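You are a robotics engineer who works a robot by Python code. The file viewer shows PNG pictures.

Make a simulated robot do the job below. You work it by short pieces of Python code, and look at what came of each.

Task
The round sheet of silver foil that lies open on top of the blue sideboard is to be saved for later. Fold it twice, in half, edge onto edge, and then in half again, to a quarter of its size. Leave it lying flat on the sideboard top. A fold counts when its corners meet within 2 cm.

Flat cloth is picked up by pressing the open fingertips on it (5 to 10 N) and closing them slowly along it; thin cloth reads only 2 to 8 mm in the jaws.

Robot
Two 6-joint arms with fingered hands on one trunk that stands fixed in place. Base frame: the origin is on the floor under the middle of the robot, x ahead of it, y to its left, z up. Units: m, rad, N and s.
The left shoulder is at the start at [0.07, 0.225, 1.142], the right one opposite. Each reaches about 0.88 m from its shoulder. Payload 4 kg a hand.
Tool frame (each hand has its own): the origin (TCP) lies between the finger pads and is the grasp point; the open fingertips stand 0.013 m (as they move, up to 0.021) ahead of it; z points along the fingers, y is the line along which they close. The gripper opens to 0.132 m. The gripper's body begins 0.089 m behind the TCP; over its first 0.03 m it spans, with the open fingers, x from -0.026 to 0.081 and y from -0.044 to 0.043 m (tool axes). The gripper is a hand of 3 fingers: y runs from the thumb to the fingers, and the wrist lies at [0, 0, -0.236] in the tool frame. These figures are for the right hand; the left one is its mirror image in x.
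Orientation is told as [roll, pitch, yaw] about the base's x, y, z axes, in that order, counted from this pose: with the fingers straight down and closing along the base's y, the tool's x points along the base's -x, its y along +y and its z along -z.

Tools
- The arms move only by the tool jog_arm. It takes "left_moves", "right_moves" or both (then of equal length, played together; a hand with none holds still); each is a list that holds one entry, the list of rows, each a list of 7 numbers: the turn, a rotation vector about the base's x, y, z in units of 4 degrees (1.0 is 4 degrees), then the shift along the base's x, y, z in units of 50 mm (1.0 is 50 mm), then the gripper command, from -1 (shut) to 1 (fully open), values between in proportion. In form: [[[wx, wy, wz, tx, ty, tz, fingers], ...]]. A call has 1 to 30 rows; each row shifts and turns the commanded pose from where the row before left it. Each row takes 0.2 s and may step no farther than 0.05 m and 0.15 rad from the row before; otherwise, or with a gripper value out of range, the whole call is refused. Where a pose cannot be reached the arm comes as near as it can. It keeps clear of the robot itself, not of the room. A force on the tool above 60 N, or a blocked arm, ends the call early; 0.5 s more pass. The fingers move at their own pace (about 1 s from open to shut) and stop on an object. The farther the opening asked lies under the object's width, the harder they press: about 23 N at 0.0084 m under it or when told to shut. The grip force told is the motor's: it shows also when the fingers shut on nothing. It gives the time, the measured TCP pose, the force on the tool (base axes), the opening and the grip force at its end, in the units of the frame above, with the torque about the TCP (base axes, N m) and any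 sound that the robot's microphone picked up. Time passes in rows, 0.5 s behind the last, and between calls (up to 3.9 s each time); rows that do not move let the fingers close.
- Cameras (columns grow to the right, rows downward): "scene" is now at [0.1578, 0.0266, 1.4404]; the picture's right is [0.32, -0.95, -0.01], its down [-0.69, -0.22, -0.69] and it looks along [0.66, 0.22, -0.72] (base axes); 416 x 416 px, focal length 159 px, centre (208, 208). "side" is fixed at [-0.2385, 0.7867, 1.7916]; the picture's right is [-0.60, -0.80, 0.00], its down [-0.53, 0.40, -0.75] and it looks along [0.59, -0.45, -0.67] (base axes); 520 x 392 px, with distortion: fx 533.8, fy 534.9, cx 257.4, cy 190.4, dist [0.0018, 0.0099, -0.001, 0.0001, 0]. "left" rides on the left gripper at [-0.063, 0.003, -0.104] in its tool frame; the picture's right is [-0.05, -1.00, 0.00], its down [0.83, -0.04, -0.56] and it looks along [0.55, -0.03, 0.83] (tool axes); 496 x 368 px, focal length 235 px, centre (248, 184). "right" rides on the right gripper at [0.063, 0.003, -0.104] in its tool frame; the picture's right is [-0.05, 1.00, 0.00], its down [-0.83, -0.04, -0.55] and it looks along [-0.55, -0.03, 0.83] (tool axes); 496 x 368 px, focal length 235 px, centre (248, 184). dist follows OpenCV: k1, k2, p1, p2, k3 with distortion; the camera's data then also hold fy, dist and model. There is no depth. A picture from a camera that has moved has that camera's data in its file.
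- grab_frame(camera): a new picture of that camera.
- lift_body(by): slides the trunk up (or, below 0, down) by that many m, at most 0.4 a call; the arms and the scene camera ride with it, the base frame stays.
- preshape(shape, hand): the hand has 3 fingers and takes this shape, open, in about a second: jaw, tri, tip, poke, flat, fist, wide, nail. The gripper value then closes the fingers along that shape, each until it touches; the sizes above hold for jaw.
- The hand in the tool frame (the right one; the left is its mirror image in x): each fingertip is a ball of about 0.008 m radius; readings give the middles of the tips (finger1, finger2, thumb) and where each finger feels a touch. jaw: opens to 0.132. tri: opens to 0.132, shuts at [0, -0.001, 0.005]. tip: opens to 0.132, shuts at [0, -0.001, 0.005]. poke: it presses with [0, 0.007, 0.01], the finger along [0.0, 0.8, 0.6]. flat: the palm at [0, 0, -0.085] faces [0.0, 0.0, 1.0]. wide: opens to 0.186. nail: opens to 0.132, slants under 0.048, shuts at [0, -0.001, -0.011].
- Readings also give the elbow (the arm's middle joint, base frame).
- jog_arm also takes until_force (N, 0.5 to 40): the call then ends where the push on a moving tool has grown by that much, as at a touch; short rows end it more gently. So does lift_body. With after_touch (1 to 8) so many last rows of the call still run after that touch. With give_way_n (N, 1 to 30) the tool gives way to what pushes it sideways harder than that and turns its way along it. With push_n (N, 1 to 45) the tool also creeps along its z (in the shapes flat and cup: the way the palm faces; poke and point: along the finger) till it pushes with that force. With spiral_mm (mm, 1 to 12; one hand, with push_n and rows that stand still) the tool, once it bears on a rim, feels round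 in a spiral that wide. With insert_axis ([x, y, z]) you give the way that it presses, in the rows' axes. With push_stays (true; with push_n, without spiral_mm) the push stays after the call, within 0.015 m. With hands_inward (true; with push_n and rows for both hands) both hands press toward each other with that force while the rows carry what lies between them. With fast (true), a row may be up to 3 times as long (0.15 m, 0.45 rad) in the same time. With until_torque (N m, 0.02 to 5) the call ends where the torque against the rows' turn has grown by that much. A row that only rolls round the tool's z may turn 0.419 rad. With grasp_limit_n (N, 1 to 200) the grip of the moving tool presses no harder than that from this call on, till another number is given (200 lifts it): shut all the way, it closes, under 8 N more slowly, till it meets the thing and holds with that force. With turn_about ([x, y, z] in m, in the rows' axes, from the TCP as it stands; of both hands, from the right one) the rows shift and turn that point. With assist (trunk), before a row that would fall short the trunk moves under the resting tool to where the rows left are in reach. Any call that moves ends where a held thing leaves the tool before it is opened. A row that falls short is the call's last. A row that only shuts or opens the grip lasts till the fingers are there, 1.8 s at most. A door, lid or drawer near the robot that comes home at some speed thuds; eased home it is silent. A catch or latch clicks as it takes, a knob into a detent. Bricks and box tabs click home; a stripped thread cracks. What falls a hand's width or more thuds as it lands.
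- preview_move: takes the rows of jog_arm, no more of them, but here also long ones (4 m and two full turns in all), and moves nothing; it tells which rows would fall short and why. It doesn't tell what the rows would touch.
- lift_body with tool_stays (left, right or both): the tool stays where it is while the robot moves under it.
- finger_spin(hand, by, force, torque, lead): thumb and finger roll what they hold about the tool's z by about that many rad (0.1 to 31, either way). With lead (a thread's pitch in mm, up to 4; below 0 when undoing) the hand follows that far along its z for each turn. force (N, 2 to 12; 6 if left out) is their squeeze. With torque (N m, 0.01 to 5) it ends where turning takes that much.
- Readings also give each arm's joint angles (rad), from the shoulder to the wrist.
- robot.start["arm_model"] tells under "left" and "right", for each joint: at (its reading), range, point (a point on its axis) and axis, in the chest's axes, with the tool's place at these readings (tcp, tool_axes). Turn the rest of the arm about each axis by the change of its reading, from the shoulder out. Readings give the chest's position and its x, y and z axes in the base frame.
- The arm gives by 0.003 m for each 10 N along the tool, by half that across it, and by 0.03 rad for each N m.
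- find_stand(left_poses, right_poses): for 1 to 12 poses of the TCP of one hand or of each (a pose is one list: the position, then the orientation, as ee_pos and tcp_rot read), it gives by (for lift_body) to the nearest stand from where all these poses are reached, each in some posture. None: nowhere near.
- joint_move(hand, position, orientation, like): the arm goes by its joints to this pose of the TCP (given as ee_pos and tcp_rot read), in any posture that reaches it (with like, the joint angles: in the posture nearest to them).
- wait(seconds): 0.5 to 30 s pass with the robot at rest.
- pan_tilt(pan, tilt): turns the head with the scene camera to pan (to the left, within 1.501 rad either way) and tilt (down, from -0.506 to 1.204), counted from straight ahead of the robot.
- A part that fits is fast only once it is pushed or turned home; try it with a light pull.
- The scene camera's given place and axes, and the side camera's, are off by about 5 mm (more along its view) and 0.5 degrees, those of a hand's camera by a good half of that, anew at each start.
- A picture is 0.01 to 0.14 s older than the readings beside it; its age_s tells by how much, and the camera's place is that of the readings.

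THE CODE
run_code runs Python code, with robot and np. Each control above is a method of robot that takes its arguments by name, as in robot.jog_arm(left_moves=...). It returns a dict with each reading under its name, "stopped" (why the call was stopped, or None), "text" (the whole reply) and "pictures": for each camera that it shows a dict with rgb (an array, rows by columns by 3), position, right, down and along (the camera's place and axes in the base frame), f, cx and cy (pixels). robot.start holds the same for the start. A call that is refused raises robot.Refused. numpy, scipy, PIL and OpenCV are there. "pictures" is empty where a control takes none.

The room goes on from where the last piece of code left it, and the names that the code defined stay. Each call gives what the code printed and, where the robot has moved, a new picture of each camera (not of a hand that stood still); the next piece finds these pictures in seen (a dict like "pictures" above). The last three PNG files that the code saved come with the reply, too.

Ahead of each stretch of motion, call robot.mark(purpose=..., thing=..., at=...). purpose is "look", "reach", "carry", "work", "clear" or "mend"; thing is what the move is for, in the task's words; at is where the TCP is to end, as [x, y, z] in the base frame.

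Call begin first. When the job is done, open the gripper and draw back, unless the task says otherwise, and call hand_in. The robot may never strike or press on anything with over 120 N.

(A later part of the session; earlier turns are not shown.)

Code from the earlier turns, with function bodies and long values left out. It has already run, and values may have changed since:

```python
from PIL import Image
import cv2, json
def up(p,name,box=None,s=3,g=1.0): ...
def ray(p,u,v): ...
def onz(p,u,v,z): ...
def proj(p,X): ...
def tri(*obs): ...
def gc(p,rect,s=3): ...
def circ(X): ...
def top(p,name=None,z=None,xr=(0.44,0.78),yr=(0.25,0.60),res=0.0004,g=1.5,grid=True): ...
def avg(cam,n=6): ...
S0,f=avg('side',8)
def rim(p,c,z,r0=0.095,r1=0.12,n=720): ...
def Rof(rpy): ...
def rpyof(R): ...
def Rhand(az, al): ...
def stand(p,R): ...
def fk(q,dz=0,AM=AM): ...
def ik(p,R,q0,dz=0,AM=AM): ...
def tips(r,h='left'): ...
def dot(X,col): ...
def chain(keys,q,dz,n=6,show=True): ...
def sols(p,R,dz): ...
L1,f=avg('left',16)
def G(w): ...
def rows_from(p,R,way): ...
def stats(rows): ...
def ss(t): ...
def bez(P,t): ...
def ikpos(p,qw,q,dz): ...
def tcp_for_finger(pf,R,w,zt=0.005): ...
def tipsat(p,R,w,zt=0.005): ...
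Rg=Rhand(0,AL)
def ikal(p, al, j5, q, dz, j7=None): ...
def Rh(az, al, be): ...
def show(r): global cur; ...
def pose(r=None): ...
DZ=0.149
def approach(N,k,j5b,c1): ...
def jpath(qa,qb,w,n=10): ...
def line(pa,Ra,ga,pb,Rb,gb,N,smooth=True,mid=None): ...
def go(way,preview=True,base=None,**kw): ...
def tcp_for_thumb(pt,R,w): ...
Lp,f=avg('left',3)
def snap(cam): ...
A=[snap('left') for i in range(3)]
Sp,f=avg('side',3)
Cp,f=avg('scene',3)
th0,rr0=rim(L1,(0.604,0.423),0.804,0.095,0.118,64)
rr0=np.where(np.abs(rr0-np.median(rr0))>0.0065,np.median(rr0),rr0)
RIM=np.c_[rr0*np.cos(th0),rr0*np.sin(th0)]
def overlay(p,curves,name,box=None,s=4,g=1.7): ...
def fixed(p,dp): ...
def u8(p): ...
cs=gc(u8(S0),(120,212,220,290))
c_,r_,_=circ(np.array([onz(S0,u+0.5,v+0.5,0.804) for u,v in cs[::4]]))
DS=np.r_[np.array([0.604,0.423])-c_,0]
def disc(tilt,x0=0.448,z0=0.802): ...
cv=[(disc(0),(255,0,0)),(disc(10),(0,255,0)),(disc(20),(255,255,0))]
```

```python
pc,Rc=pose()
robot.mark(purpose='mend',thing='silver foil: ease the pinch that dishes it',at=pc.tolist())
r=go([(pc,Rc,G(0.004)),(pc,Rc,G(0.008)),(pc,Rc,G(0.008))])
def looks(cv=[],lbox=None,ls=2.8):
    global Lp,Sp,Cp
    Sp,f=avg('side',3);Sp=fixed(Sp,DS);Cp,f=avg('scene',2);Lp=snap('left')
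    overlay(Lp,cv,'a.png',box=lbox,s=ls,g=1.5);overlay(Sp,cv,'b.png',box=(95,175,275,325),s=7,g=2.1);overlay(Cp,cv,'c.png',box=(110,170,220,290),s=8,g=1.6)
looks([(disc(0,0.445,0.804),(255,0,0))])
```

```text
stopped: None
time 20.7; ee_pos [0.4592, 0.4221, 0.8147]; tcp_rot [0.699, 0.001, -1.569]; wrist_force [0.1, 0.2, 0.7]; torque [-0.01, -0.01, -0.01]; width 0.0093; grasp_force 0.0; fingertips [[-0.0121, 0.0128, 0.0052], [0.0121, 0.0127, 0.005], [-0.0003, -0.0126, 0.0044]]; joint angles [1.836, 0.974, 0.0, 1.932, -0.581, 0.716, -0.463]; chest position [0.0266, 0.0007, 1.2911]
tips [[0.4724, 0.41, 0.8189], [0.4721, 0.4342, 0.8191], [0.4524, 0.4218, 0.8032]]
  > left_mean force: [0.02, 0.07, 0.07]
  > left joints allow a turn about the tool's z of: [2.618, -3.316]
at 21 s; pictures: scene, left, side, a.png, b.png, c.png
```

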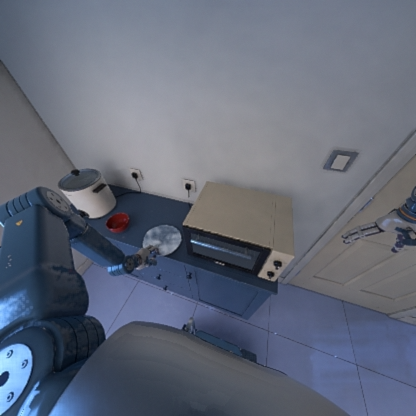

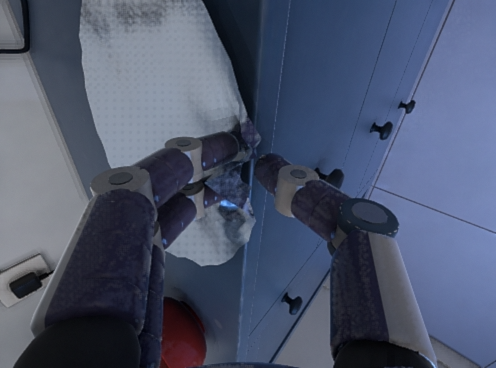

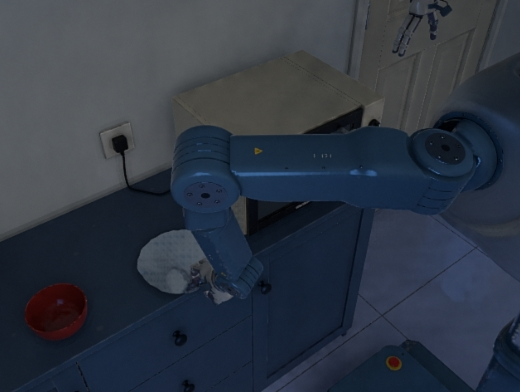

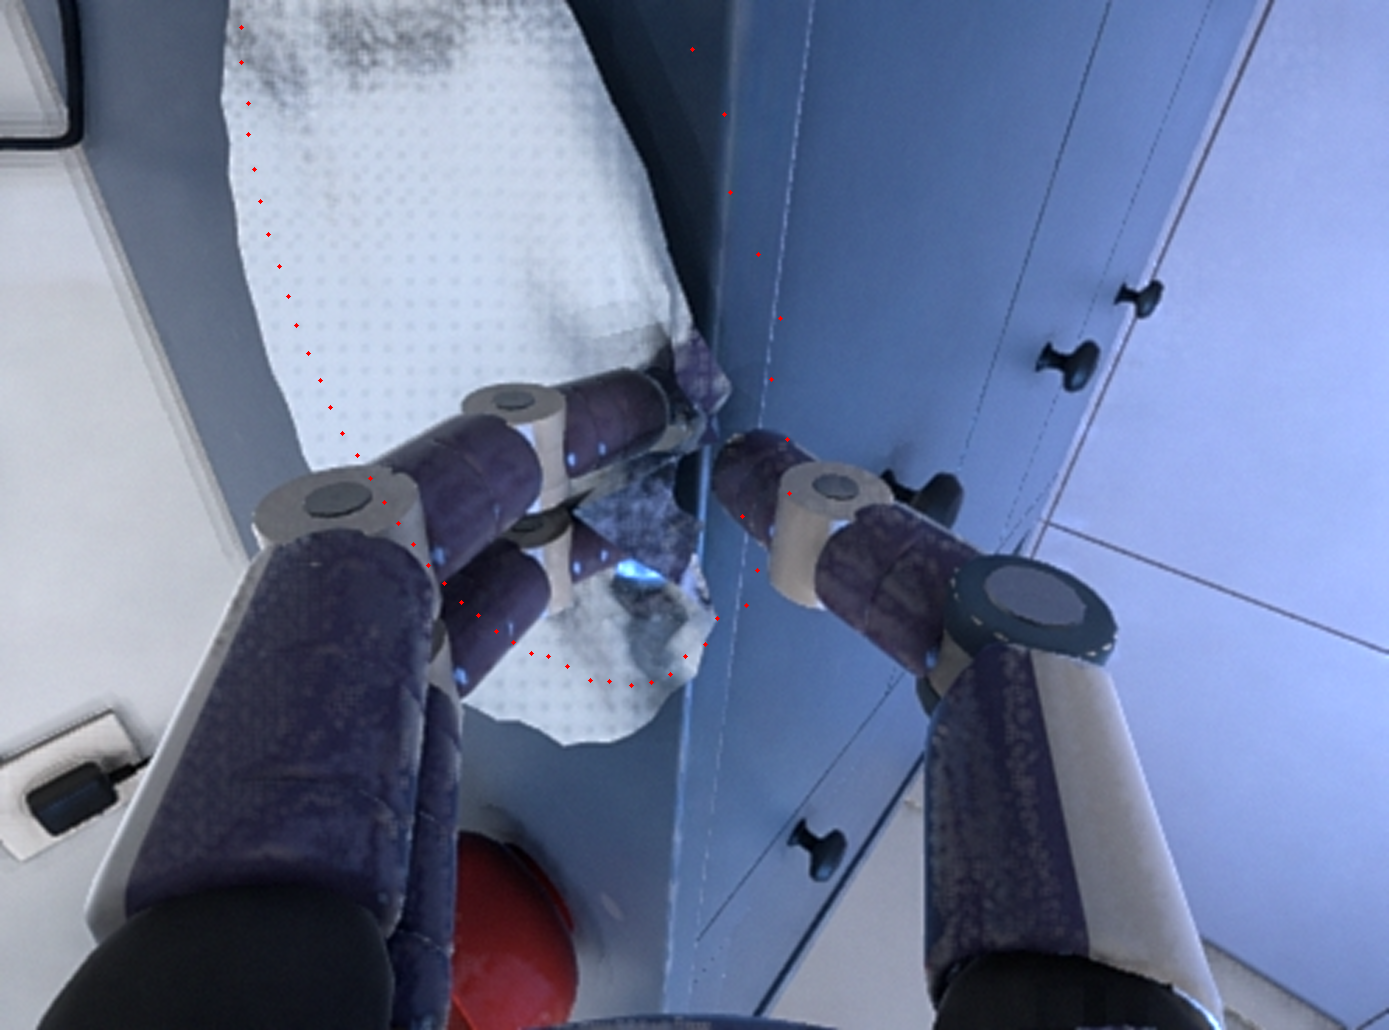

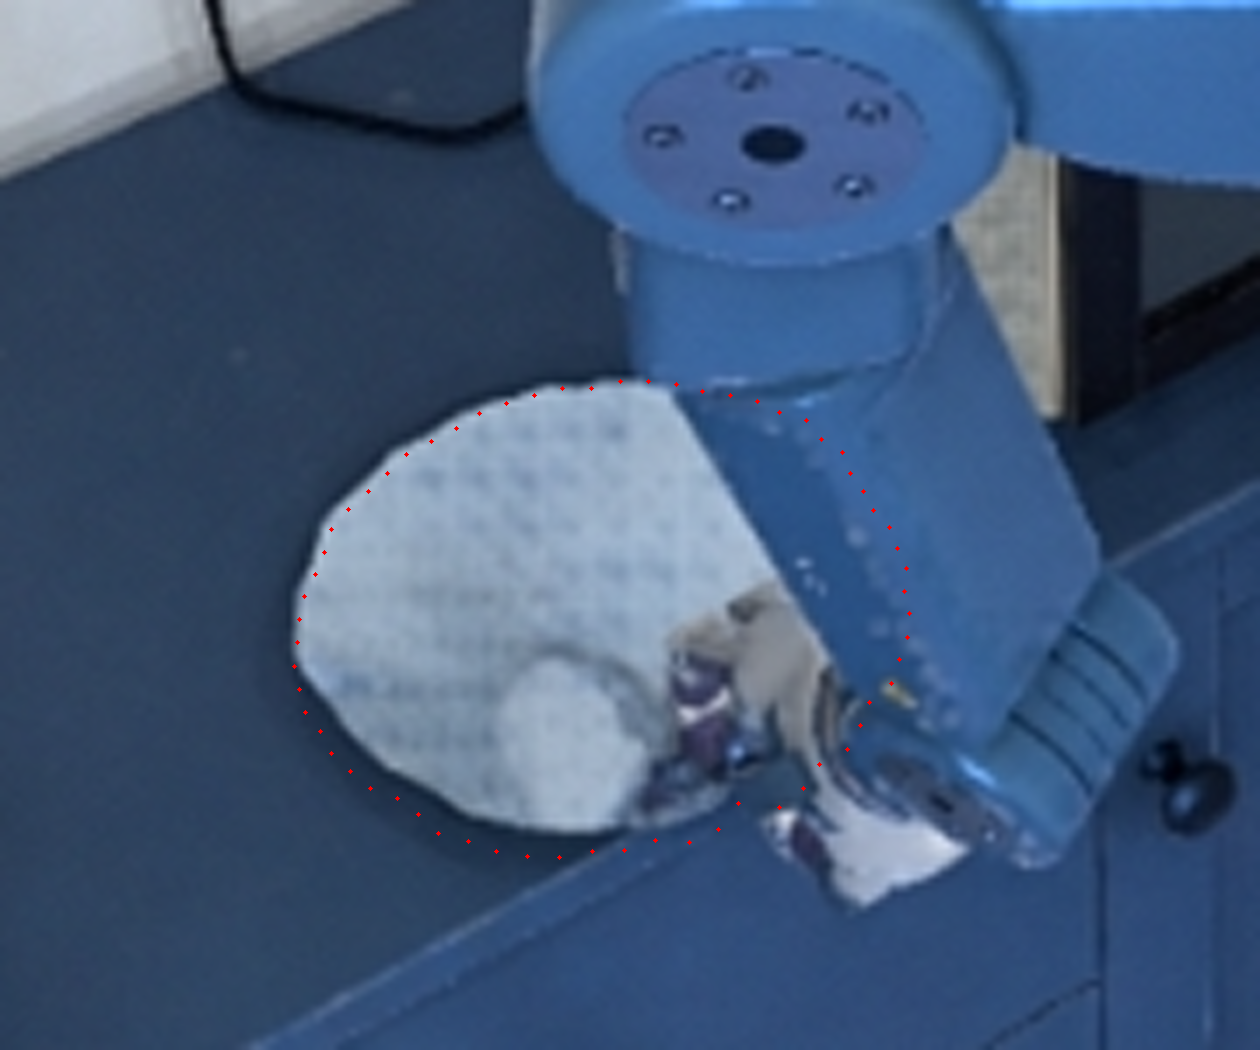

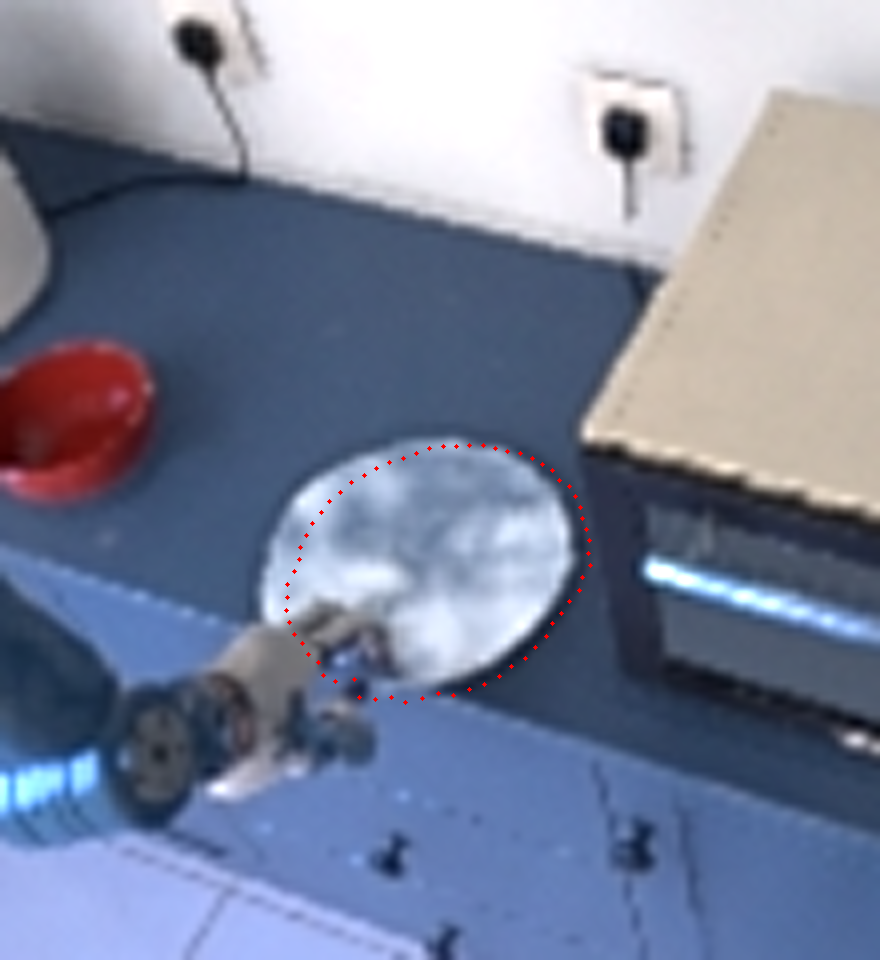

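```python
Lq,f=avg('left',6);Sq,f=avg('side',8);Sq=fixed(Sq,DS)
overlay(Lq,[(tips(cur),(255,0,0))],'a.png',box=(170,90,310,280),s=7,g=2.2)
overlay(Sq,[(tips(cur),(255,0,0))],'b.png',box=(150,250,230,310),s=16,g=2.6)
top(Sq,'c.png',z=0.804,xr=(0.40,0.70),g=2.2)
```

```text
at 21 s; pictures: a.png, b.png, c.png
```

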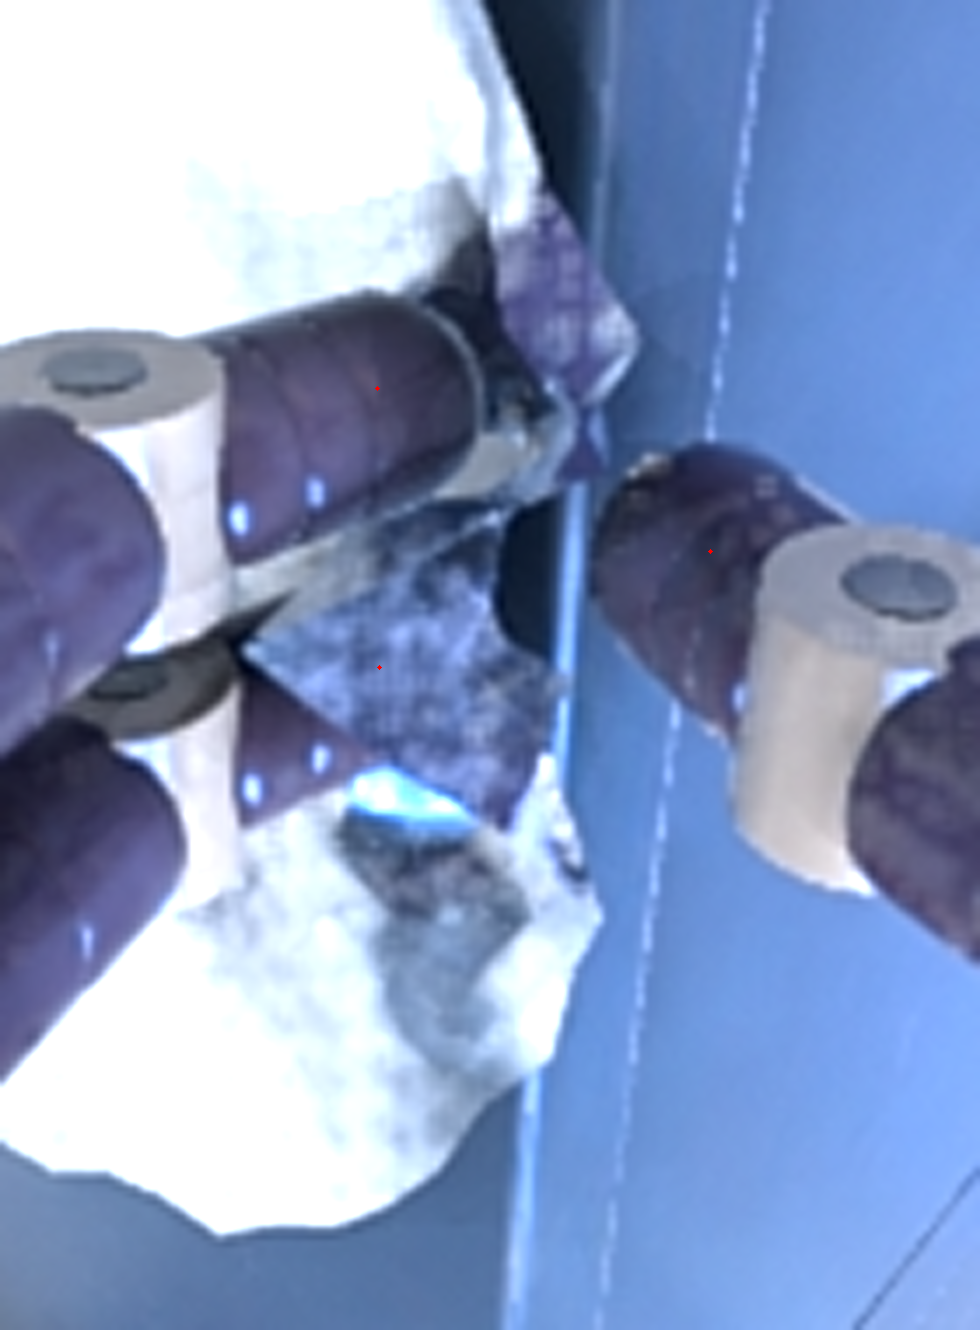

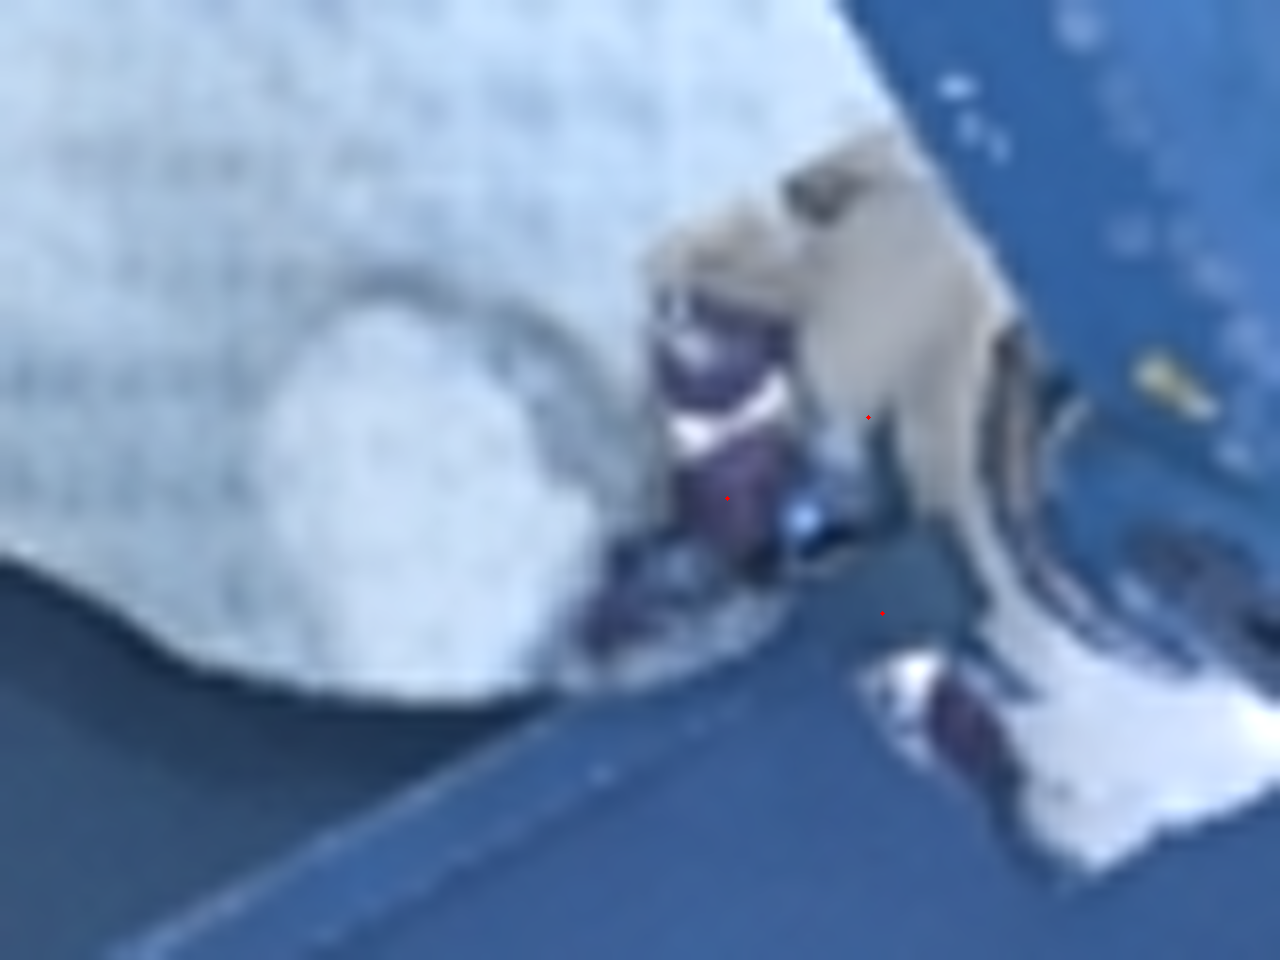

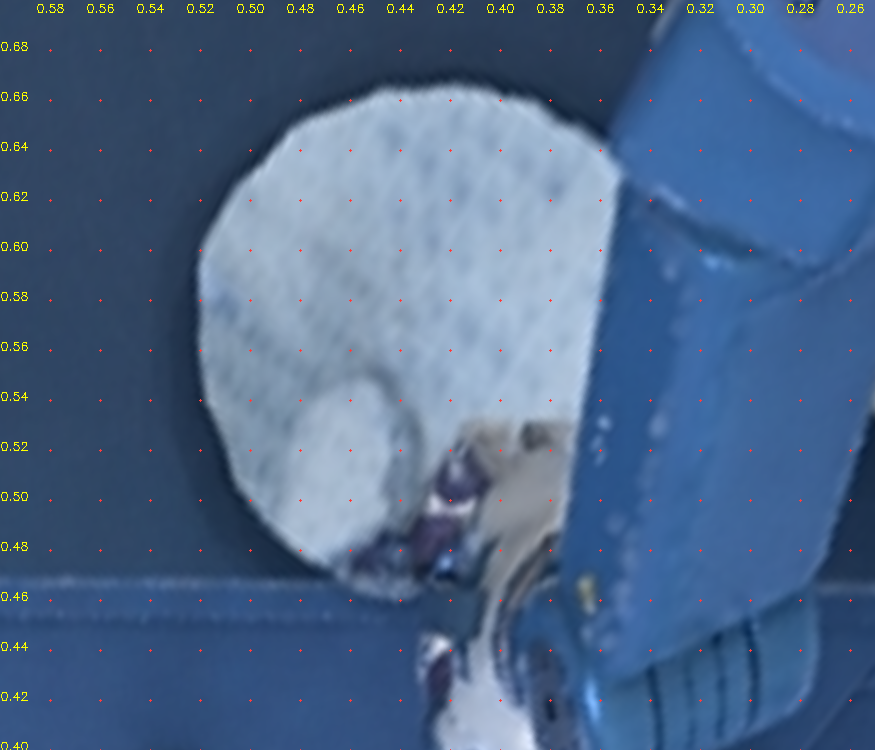

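```python
pc,Rc=pose();qc=np.array(cur['left_joint angles'])
pL=np.array([0.462,0.421,0.872]);qL,e=ik(pL,Rg,qc,DZ);print(np.round(qL,2),e)
for p,al in [((0.535,0.423,0.875),96),((0.53,0.423,0.865),96)]:
    qb,e=ik(np.array(p),Rhand(0,al),[2,0.6,0,1.5,-0.5,-0.5,0],DZ);print(np.round(qb,2),e);jpath(qL,qb,0.028,8)
# where is the tab's peak?
o,d=ray(Lq,170+245/7,90+648/7);print('peak',o+d*(0.423-o[1])/d[1])
o,d=ray(Lq,170+510/7,90+830/7);print('left wing',o+d*(0.436-o[1])/d[1])
```

```text
[ 2.33  1.57  0.    2.08  0.07  0.51 -1.64] 0.0026584061913912074
[ 1.96  0.49  0.    1.36 -0.36 -0.66 -0.16] 1.8185782233329556e-09
  0.0 [0.464 0.42  0.87 ] z [ 0.64  0.   -0.77] y [ 0.77 -0.    0.64] fing [0.484 0.42  0.881] thumb [0.448 0.42  0.852]
  0.1 [0.477 0.432 0.868] z [ 0.62 -0.05 -0.78] y [0.78 0.   0.62] fing [0.498 0.432 0.878] thumb [0.462 0.431 0.851]
  0.2 [0.489 0.439 0.866] z [ 0.58 -0.11 -0.81] y [0.81 0.   0.58] fing [0.51  0.438 0.875] thumb [0.473 0.439 0.85 ]
  0.4 [0.499 0.443 0.865] z [ 0.5  -0.16 -0.85] y [ 0.86 -0.01  0.51] fing [0.521 0.442 0.872] thumb [0.481 0.442 0.849]
  0.5 [0.507 0.443 0.863] z [ 0.41 -0.19 -0.9 ] y [ 0.91 -0.02  0.42] fing [0.529 0.442 0.868] thumb [0.488 0.443 0.85 ]
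  0.6 [0.514 0.442 0.863] z [ 0.29 -0.19 -0.94] y [ 0.95 -0.03  0.3 ] fing [0.537 0.44  0.865] thumb [0.493 0.442 0.853]
  0.8 [0.521 0.438 0.865] z [ 0.15 -0.16 -0.98] y [ 0.99 -0.04  0.16] fing [0.543 0.436 0.864] thumb [0.499 0.438 0.857]
  0.9 [0.527 0.432 0.869] z [ 0.02 -0.09 -1.  ] y [ 1.   -0.03  0.02] fing [0.549 0.431 0.864] thumb [0.504 0.432 0.864]
  1.0 [0.535 0.423 0.875] z [-0.1   0.   -0.99] y [ 0.99 -0.   -0.1 ] fing [0.556 0.423 0.868] thumb [0.512 0.423 0.873]
[ 1.94  0.49  0.    1.37 -0.35 -0.64 -0.16] 1.5027143577976246e-09
  0.0 [0.464 0.42  0.87 ] z [ 0.64  0.   -0.77] y [ 0.77 -0.    0.64] fing [0.484 0.42  0.881] thumb [0.448 0.42  0.852]
  0.1 [0.476 0.432 0.867] z [ 0.62 -0.05 -0.78] y [0.78 0.   0.62] fing [0.497 0.432 0.877] thumb [0.461 0.432 0.85 ]
  0.2 [0.487 0.44  0.864] z [ 0.57 -0.1  -0.81] y [0.82 0.   0.58] fing [0.508 0.439 0.873] thumb [0.471 0.439 0.848]
  0.4 [0.497 0.444 0.862] z [ 0.5  -0.15 -0.85] y [ 0.86 -0.01  0.51] fing [0.518 0.443 0.869] thumb [0.479 0.443 0.847]
  0.5 [0.504 0.444 0.86 ] z [ 0.4  -0.18 -0.9 ] y [ 0.91 -0.02  0.41] fing [0.526 0.443 0.864] thumb [0.485 0.444 0.846]
  0.6 [0.511 0.443 0.858] z [ 0.28 -0.18 -0.94] y [ 0.96 -0.03  0.29] fing [0.533 0.441 0.86 ] thumb [0.49  0.443 0.848]
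  0.8 [0.517 0.439 0.858] z [ 0.15 -0.15 -0.98] y [ 0.99 -0.04  0.16] fing [0.539 0.437 0.857] thumb [0.494 0.439 0.851]
  0.9 [0.523 0.433 0.86 ] z [ 0.02 -0.09 -1.  ] y [ 1.   -0.03  0.02] fing [0.545 0.432 0.856] thumb [0.5   0.433 0.856]
  1.0 [0.53  0.423 0.865] z [-0.1   0.   -0.99] y [ 0.99 -0.   -0.1 ] fing [0.551 0.423 0.858] thumb [0.507 0.423 0.863]
peak [0.46881126 0.423      0.83545347]
left wing [0.45264265 0.436      0.82543378]
at 21 s; pictures: none, as the robot has not moved
```

```python
W2=0.034
for al,be in [(55,8),(58,8)]:
    pL=np.array([0.464,0.422,0.874]);RL=Rh(0,al,be);qL,e=ik(pL,RL,qc,DZ);print(np.round(qL,2),e)
    way=[(pc+[0.001,0,0.002],Rc,G(0.022))]+line(pc+[0.001,0,0.002],Rc,G(W2),pL,RL,G(W2),8,mid=[(0.457,0.422,0.85)])
    print([np.round(tipsat(p,R,W2-0.006)[1][[0,2]],3).tolist() for p,R,g in way])
    rows=rows_from(pc,Rc,way);print(stats(rows),robot.preview_move(left_moves=[rows])['text'])
    pV=np.array((0.528,0.423,0.872));RV=Rhand(0,96);qV,e=ik(pV,RV,[2,0.6,0,1.5,-0.5,-0.5,0],DZ);jpath(qL,qV,W2-0.006,8)
```

```text
[ 2.16  1.14  0.    2.13  0.04  0.7  -1.17] 9.345716990295253e-12
[[0.445, 0.799], [0.445, 0.802], [0.444, 0.809], [0.444, 0.819], [0.444, 0.831], [0.445, 0.841], [0.446, 0.85], [0.447, 0.855], [0.447, 0.858]]
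n 9 max turn 0.030 max step 0.0108 every row is in reach
left fingertips at the last pose, as now bent (base frame): [[0.478, 0.411, 0.875], [0.476, 0.435, 0.878], [0.456, 0.423, 0.863]]
  0.0 [0.464 0.422 0.874] z [ 0.57  0.14 -0.81] y [ 0.82 -0.    0.57] fing [0.485 0.423 0.883] thumb [0.447 0.423 0.858]
  0.1 [0.483 0.419 0.867] z [ 0.55  0.06 -0.83] y [0.83 0.01 0.55] fing [0.504 0.42  0.875] thumb [0.466 0.419 0.851]
  0.2 [0.498 0.416 0.861] z [ 0.51 -0.02 -0.86] y [0.86 0.01 0.51] fing [0.52  0.416 0.868] thumb [0.48  0.416 0.845]
  0.4 [0.509 0.413 0.856] z [ 0.45 -0.08 -0.89] y [ 0.89 -0.    0.45] fing [0.531 0.413 0.861] thumb [0.49  0.413 0.842]
  0.5 [0.516 0.412 0.852] z [ 0.36 -0.12 -0.93] y [ 0.93 -0.01  0.36] fing [0.538 0.411 0.856] thumb [0.496 0.411 0.84 ]
  0.6 [0.52  0.412 0.852] z [ 0.25 -0.13 -0.96] y [ 0.97 -0.02  0.26] fing [0.543 0.411 0.852] thumb [0.499 0.412 0.842]
  0.8 [0.523 0.414 0.854] z [ 0.13 -0.12 -0.98] y [ 0.99 -0.03  0.14] fing [0.545 0.413 0.852] thumb [0.501 0.415 0.847]
  0.9 [0.525 0.418 0.861] z [ 0.01 -0.07 -1.  ] y [ 1.   -0.02  0.01] fing [0.547 0.417 0.856] thumb [0.502 0.419 0.856]
  1.0 [0.528 0.423 0.872] z [-0.1   0.   -0.99] y [ 0.99 -0.   -0.1 ] fing [0.549 0.423 0.865] thumb [0.505 0.423 0.87 ]
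[ 2.18  1.11  0.    2.12  0.15  0.66 -1.23] 7.282738718983116e-13
[[0.445, 0.799], [0.445, 0.802], [0.444, 0.809], [0.443, 0.82], [0.443, 0.831], [0.444, 0.842], [0.445, 0.85], [0.446, 0.856], [0.447, 0.858]]
n 9 max turn 0.036 max step 0.0108 every row is in reach
left fingertips at the last pose, as now bent (base frame): [[0.478, 0.411, 0.874], [0.476, 0.435, 0.877], [0.455, 0.423, 0.863]]
  0.0 [0.464 0.422 0.874] z [ 0.52  0.14 -0.84] y [ 0.85 -0.    0.53] fing [0.485 0.423 0.881] thumb [0.447 0.423 0.858]
  0.1 [0.486 0.419 0.869] z [ 0.52  0.06 -0.85] y [0.85 0.01 0.52] fing [0.507 0.419 0.876] thumb [0.468 0.419 0.854]
  0.2 [0.502 0.415 0.864] z [ 0.49 -0.02 -0.87] y [0.87 0.01 0.49] fing [0.524 0.415 0.871] thumb [0.484 0.414 0.85 ]
  0.4 [0.514 0.411 0.86 ] z [ 0.43 -0.08 -0.9 ] y [0.9  0.01 0.44] fing [0.536 0.41  0.865] thumb [0.495 0.41  0.847]
  0.5 [0.521 0.408 0.857] z [ 0.35 -0.12 -0.93] y [ 0.93 -0.01  0.36] fing [0.543 0.408 0.86 ] thumb [0.501 0.408 0.845]
  0.6 [0.524 0.408 0.856] z [ 0.25 -0.14 -0.96] y [ 0.97 -0.02  0.25] fing [0.547 0.407 0.857] thumb [0.503 0.408 0.846]
  0.8 [0.526 0.411 0.857] z [ 0.13 -0.12 -0.98] y [ 0.99 -0.03  0.14] fing [0.548 0.41  0.855] thumb [0.504 0.411 0.85 ]
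  0.9 [0.527 0.416 0.862] z [ 0.01 -0.08 -1.  ] y [ 1.   -0.02  0.02] fing [0.549 0.415 0.858] thumb [0.504 0.416 0.858]
  1.0 [0.528 0.423 0.872] z [-0.1   0.   -0.99] y [ 0.99 -0.   -0.1 ] fing [0.549 0.423 0.865] thumb [0.505 0.423 0.87 ]
at 21 s; pictures: scene, side
```

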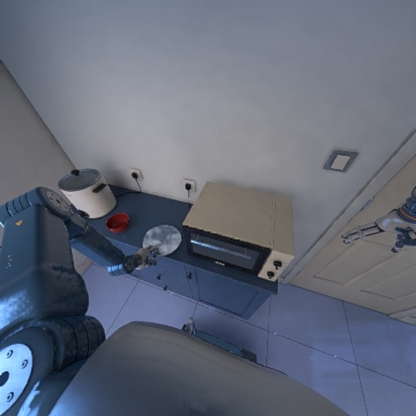

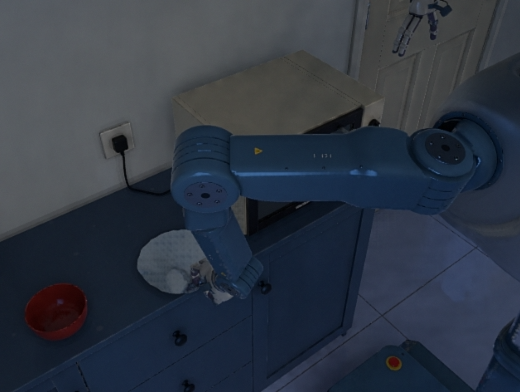

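```python
pL=np.array([0.472,0.422,0.888]);RL=Rh(0,58,8);qL,e=ik(pL,RL,qc,DZ);print(np.round(qL,2),e)
robot.mark(purpose='mend',thing='silver foil: let go and smooth the bent tab at its rim',at=[0.52,0.423,0.812])
way=[(pc+[0.001,0,0.002],Rc,G(0.022))]+line(pc+[0.001,0,0.002],Rc,G(W2),pL,RL,G(W2),8,mid=[(0.456,0.422,0.865)])
r=go(way)
looks([(disc(0,0.445,0.804),(255,0,0))])
```

```text
[ 2.25  1.14  0.    2.13  0.24  0.66 -1.35] 2.816836482948934e-09
stopped: None
time 23.1; ee_pos [0.4711, 0.4238, 0.8871]; tcp_rot [0.561, 0.115, -1.496]; wrist_force [0.7, 0.5, -0.5]; torque [0.06, 0.0, 0.02]; width 0.0348; grasp_force 0.0; fingertips [[-0.0118, 0.0251, 0.0052], [0.0122, 0.0241, 0.0048], [0.0002, -0.0264, 0.0042]]; joint angles [2.248, 1.14, 0.0, 2.121, 0.248, 0.649, -1.347]; chest position [0.0265, 0.0008, 1.2911]
tips [[0.496, 0.4129, 0.8946], [0.4932, 0.4366, 0.8972], [0.4509, 0.4245, 0.8696]]
  > left joints allow a turn about the tool's z of: [1.745, -4.189]
at 23 s; pictures: scene, left, side, a.png, b.png, c.png
```

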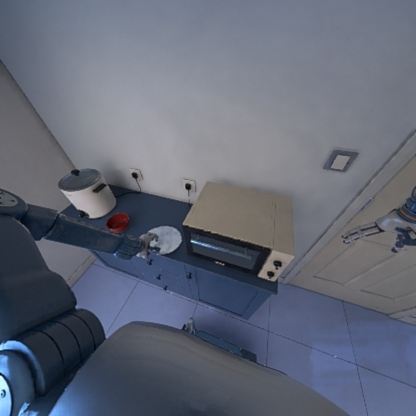

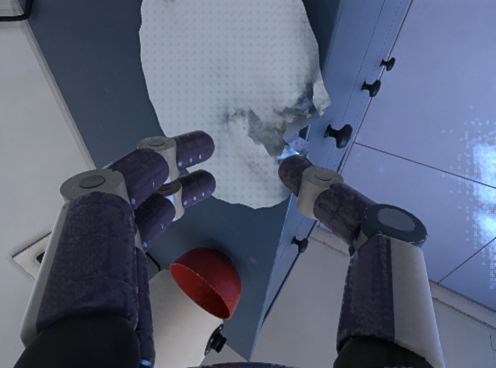

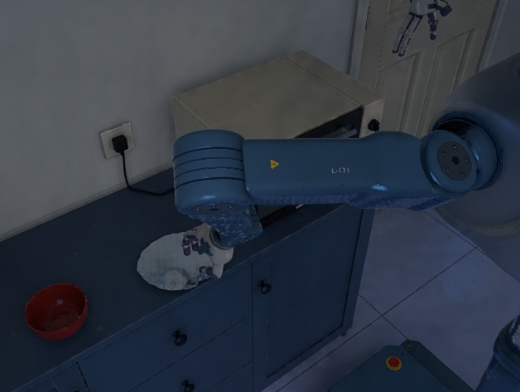

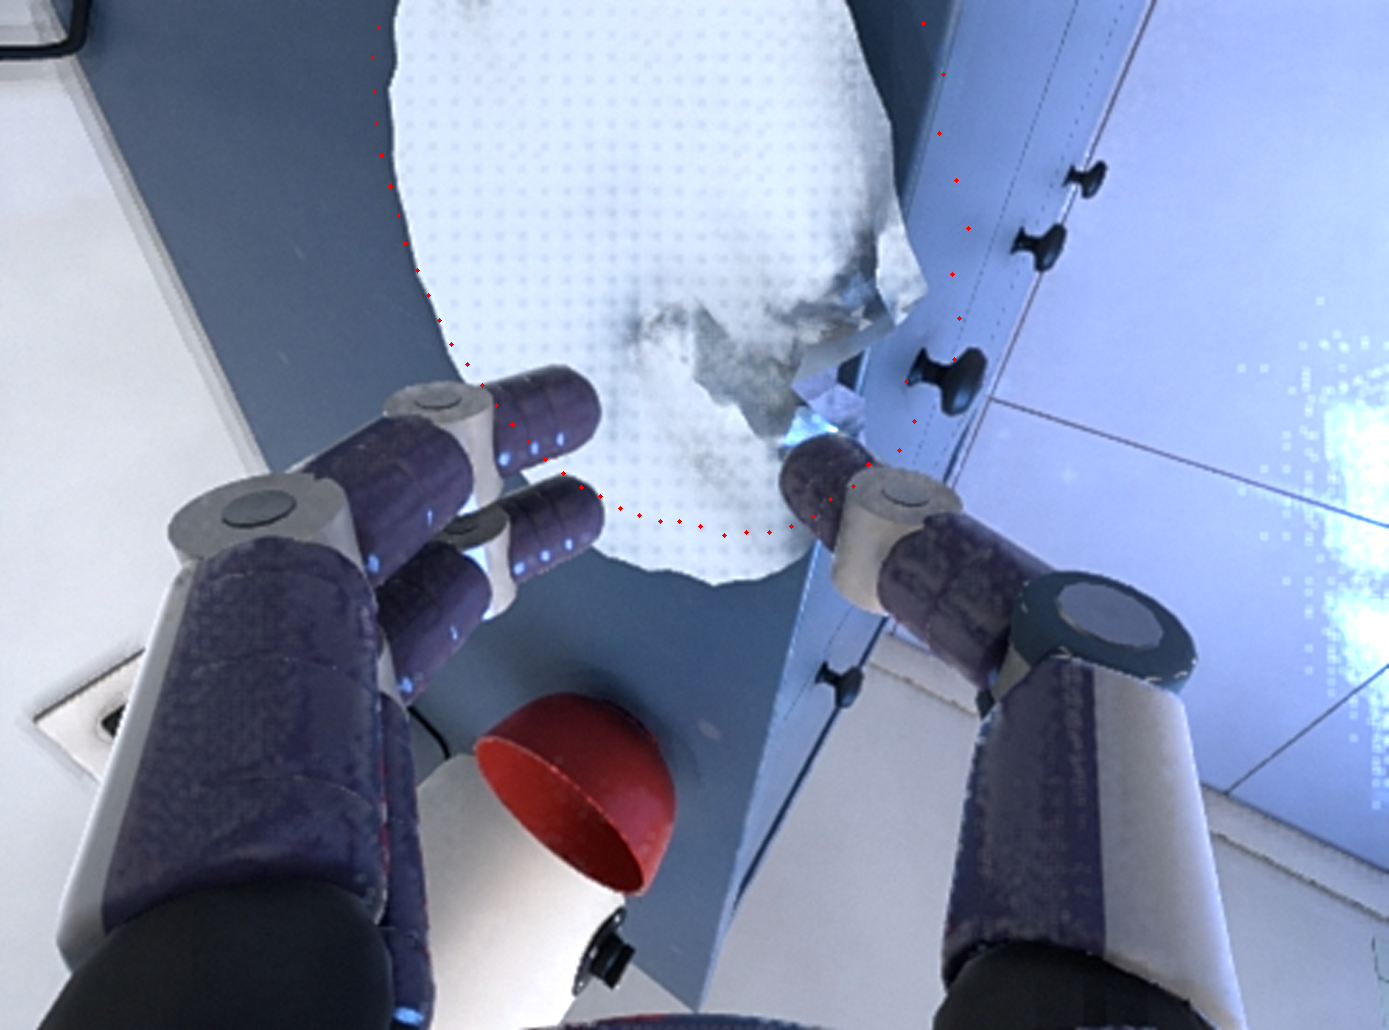

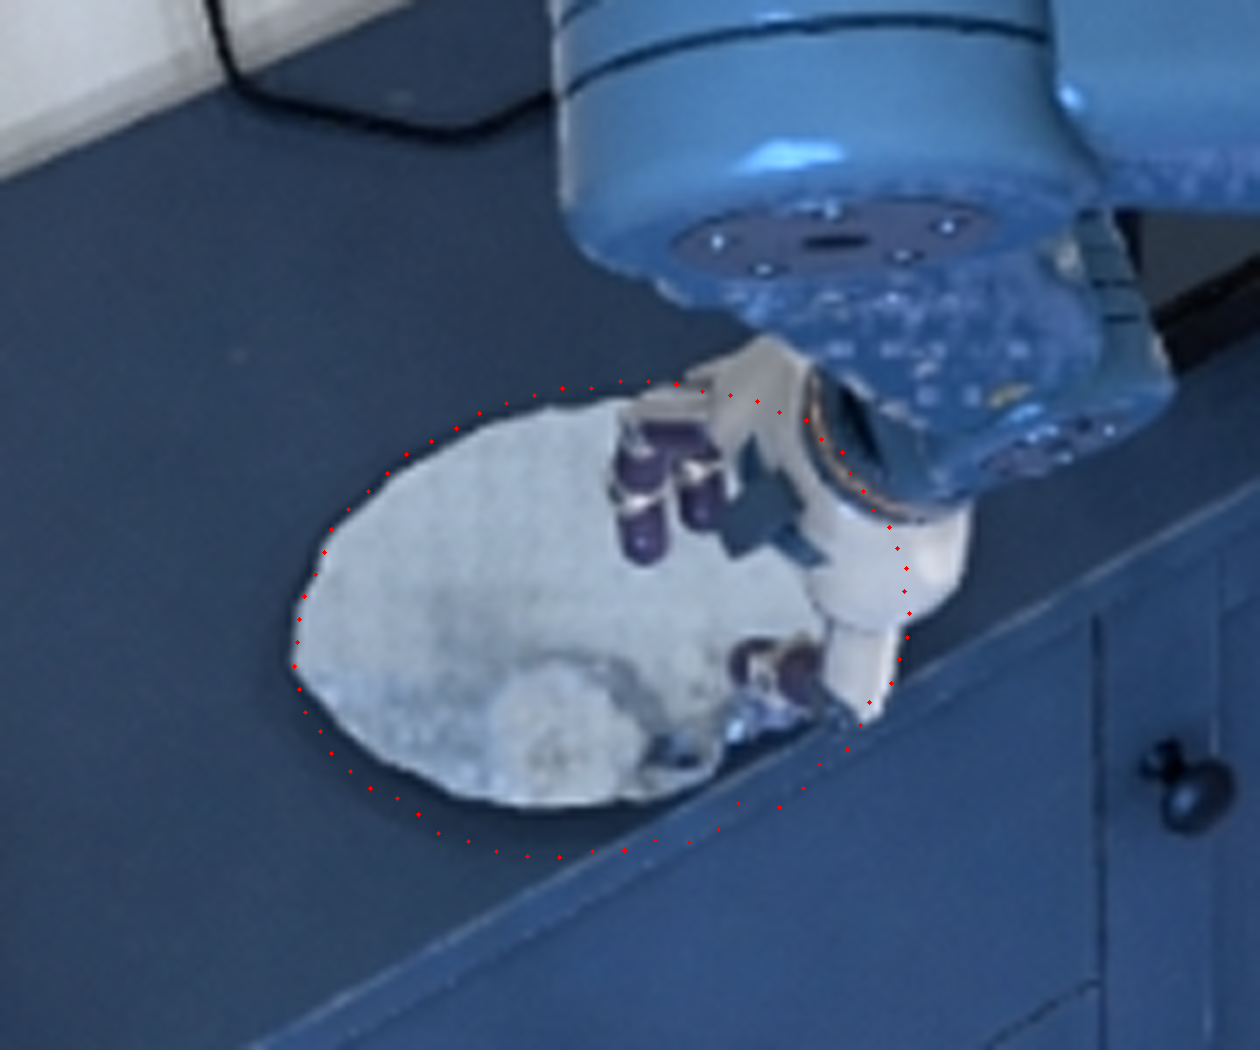

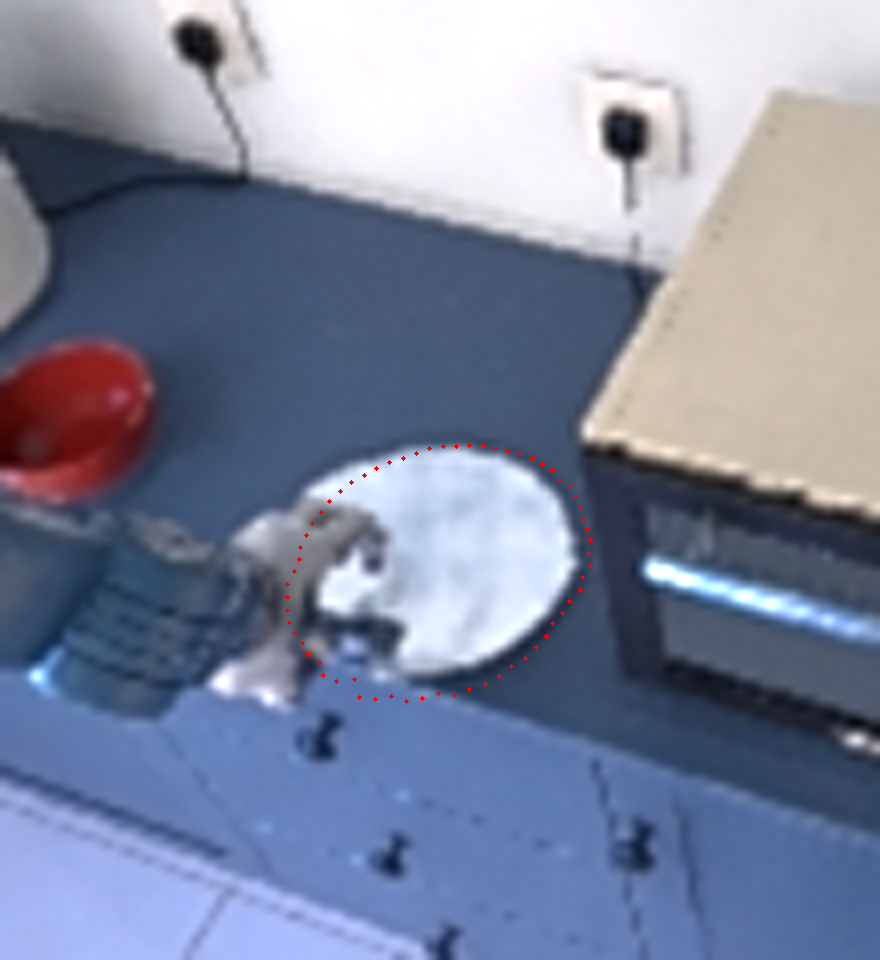

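```python
for nm,(u,v) in dict(peak=(793,388),rw=(927,295),lw=(865,402)).items():
    o,d=ray(Lp,u/2.8,v/2.8);print(nm,[np.round(o+d*(y-o[1])/d[1],3).tolist() for y in (0.40,0.41,0.423,0.435,0.445)])
print(tri((Lp,793/2.8,388/2.8),(Sp,95+748/7,175+695/7)))
qc=np.array(cur['left_joint angles'])
for pV in [(0.535,0.423,0.89),(0.535,0.423,0.90)]:
    pV=np.array(pV);RV=Rhand(0,96);qV,e=ik(pV,RV,[2,0.6,0,1.5,-0.5,-0.5,0],DZ);print(np.round(qV,2));jpath(qc,qV,W2,10)
```

```text
peak [[0.458, 0.4, 0.88], [0.464, 0.41, 0.864], [0.472, 0.423, 0.842], [0.48, 0.435, 0.823], [0.486, 0.445, 0.806]]
rw [[0.452, 0.4, 0.827], [0.457, 0.41, 0.802], [0.464, 0.423, 0.768], [0.47, 0.435, 0.737], [0.475, 0.445, 0.711]]
lw [[0.447, 0.4, 0.877], [0.451, 0.41, 0.86], [0.456, 0.423, 0.838], [0.461, 0.435, 0.817], [0.465, 0.445, 0.8]]
(array([0.46825391, 0.42086217, 0.84205371]), [0.004075176298751126, 0.004075176298751064])
[ 2.    0.5   0.    1.39 -0.39 -0.68 -0.14]
  0.0 [0.472 0.423 0.887] z [ 0.52  0.14 -0.84] y [0.85 0.01 0.53] fing [0.496 0.424 0.896] thumb [0.452 0.424 0.87 ]
  0.1 [0.493 0.421 0.885] z [ 0.53  0.07 -0.84] y [0.84 0.01 0.54] fing [0.516 0.422 0.894] thumb [0.473 0.421 0.868]
  0.2 [0.509 0.418 0.883] z [ 0.53  0.   -0.85] y [0.85 0.02 0.53] fing [0.533 0.418 0.892] thumb [0.489 0.417 0.866]
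  0.3 [0.522 0.413 0.881] z [ 0.5  -0.06 -0.86] y [0.87 0.02 0.5 ] fing [0.546 0.414 0.889] thumb [0.501 0.413 0.865]
  0.4 [0.53  0.409 0.879] z [ 0.45 -0.11 -0.89] y [0.89 0.01 0.45] fing [0.555 0.409 0.886] thumb [0.509 0.409 0.864]
  0.5 [0.535 0.407 0.877] z [ 0.38 -0.14 -0.91] y [ 0.92 -0.    0.39] fing [0.56  0.406 0.882] thumb [0.513 0.406 0.863]
  0.6 [0.538 0.405 0.875] z [ 0.3  -0.16 -0.94] y [ 0.95 -0.02  0.3 ] fing [0.563 0.404 0.878] thumb [0.514 0.405 0.864]
  0.7 [0.538 0.407 0.875] z [ 0.2  -0.16 -0.97] y [ 0.98 -0.03  0.21] fing [0.563 0.405 0.876] thumb [0.513 0.407 0.866]
  0.8 [0.537 0.41  0.877] z [ 0.1  -0.13 -0.99] y [ 0.99 -0.03  0.1 ] fing [0.562 0.409 0.875] thumb [0.511 0.41  0.871]
  0.9 [0.536 0.416 0.882] z [-0.   -0.07 -1.  ] y [ 1.   -0.02 -0.  ] fing [0.56  0.415 0.877] thumb [0.51  0.416 0.878]
  1.0 [0.535 0.423 0.89 ] z [-0.1   0.   -0.99] y [ 0.99 -0.   -0.1 ] fing [0.559 0.423 0.882] thumb [0.509 0.423 0.889]
[ 2.03  0.51  0.    1.41 -0.41 -0.69 -0.13]
  0.0 [0.472 0.423 0.887] z [ 0.52  0.14 -0.84] y [0.85 0.01 0.53] fing [0.496 0.424 0.896] thumb [0.452 0.424 0.87 ]
  0.1 [0.493 0.42  0.886] z [ 0.54  0.07 -0.84] y [0.84 0.01 0.54] fing [0.517 0.421 0.895] thumb [0.474 0.42  0.869]
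  0.2 [0.51  0.416 0.885] z [ 0.53 -0.   -0.85] y [0.85 0.02 0.53] fing [0.534 0.416 0.894] thumb [0.491 0.415 0.868]
  0.3 [0.523 0.411 0.884] z [ 0.5  -0.07 -0.86] y [0.86 0.02 0.5 ] fing [0.547 0.411 0.893] thumb [0.503 0.41  0.868]
  0.4 [0.532 0.406 0.883] z [ 0.45 -0.12 -0.88] y [0.89 0.01 0.46] fing [0.556 0.406 0.89 ] thumb [0.51  0.405 0.868]
  0.5 [0.537 0.403 0.882] z [ 0.38 -0.16 -0.91] y [ 0.92 -0.    0.39] fing [0.562 0.402 0.887] thumb [0.514 0.402 0.868]
  0.6 [0.539 0.402 0.881] z [ 0.3  -0.17 -0.94] y [ 0.95 -0.02  0.31] fing [0.564 0.4   0.884] thumb [0.515 0.402 0.869]
  0.7 [0.539 0.403 0.882] z [ 0.2  -0.16 -0.97] y [ 0.98 -0.03  0.21] fing [0.564 0.402 0.882] thumb [0.514 0.403 0.873]
  0.8 [0.537 0.408 0.885] z [ 0.1  -0.13 -0.99] y [ 0.99 -0.03  0.11] fing [0.563 0.406 0.883] thumb [0.512 0.408 0.878]
  0.9 [0.536 0.414 0.891] z [-0.   -0.08 -1.  ] y [ 1.   -0.03 -0.  ] fing [0.561 0.413 0.886] thumb [0.51  0.415 0.887]
  1.0 [0.535 0.423 0.9  ] z [-0.1   0.   -0.99] y [ 0.99 -0.   -0.1 ] fing [0.559 0.423 0.892] thumb [0.509 0.423 0.899]
at 23 s; pictures: none, as the robot has not moved
```

```python
pV=np.array((0.535,0.423,0.885));RV=Rhand(0,96);qV,e=ik(pV,RV,[2,0.6,0,1.5,-0.5,-0.5,0],DZ)
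r=robot.joint_move(hand='left',position=pV.tolist(),orientation=rpyof(RV).tolist(),like=qV.tolist());show(r)
Lprev=Lp
looks([(disc(0,0.445,0.804),(255,0,0))])
```

```text
stopped: None
time 25.9; ee_pos [0.5345, 0.4229, 0.8851]; tcp_rot [-0.105, -0.002, -1.571]; wrist_force [-0.5, -0.5, -0.2]; torque [-0.01, 0.02, -0.01]; width 0.0349; grasp_force 0.1; fingertips [[-0.0118, 0.0251, 0.0052], [0.0126, 0.0258, 0.0046], [0.0002, -0.0264, 0.0042]]; joint angles [1.984, 0.497, 0.0, 1.375, -0.374, -0.679, -0.148]; chest position [0.0267, 0.0007, 1.2911]
tips [[0.5589, 0.4111, 0.8773], [0.5597, 0.4355, 0.8778], [0.5078, 0.4231, 0.8837]]
at 26 s; pictures: scene, left, side, a.png, b.png, c.png
```

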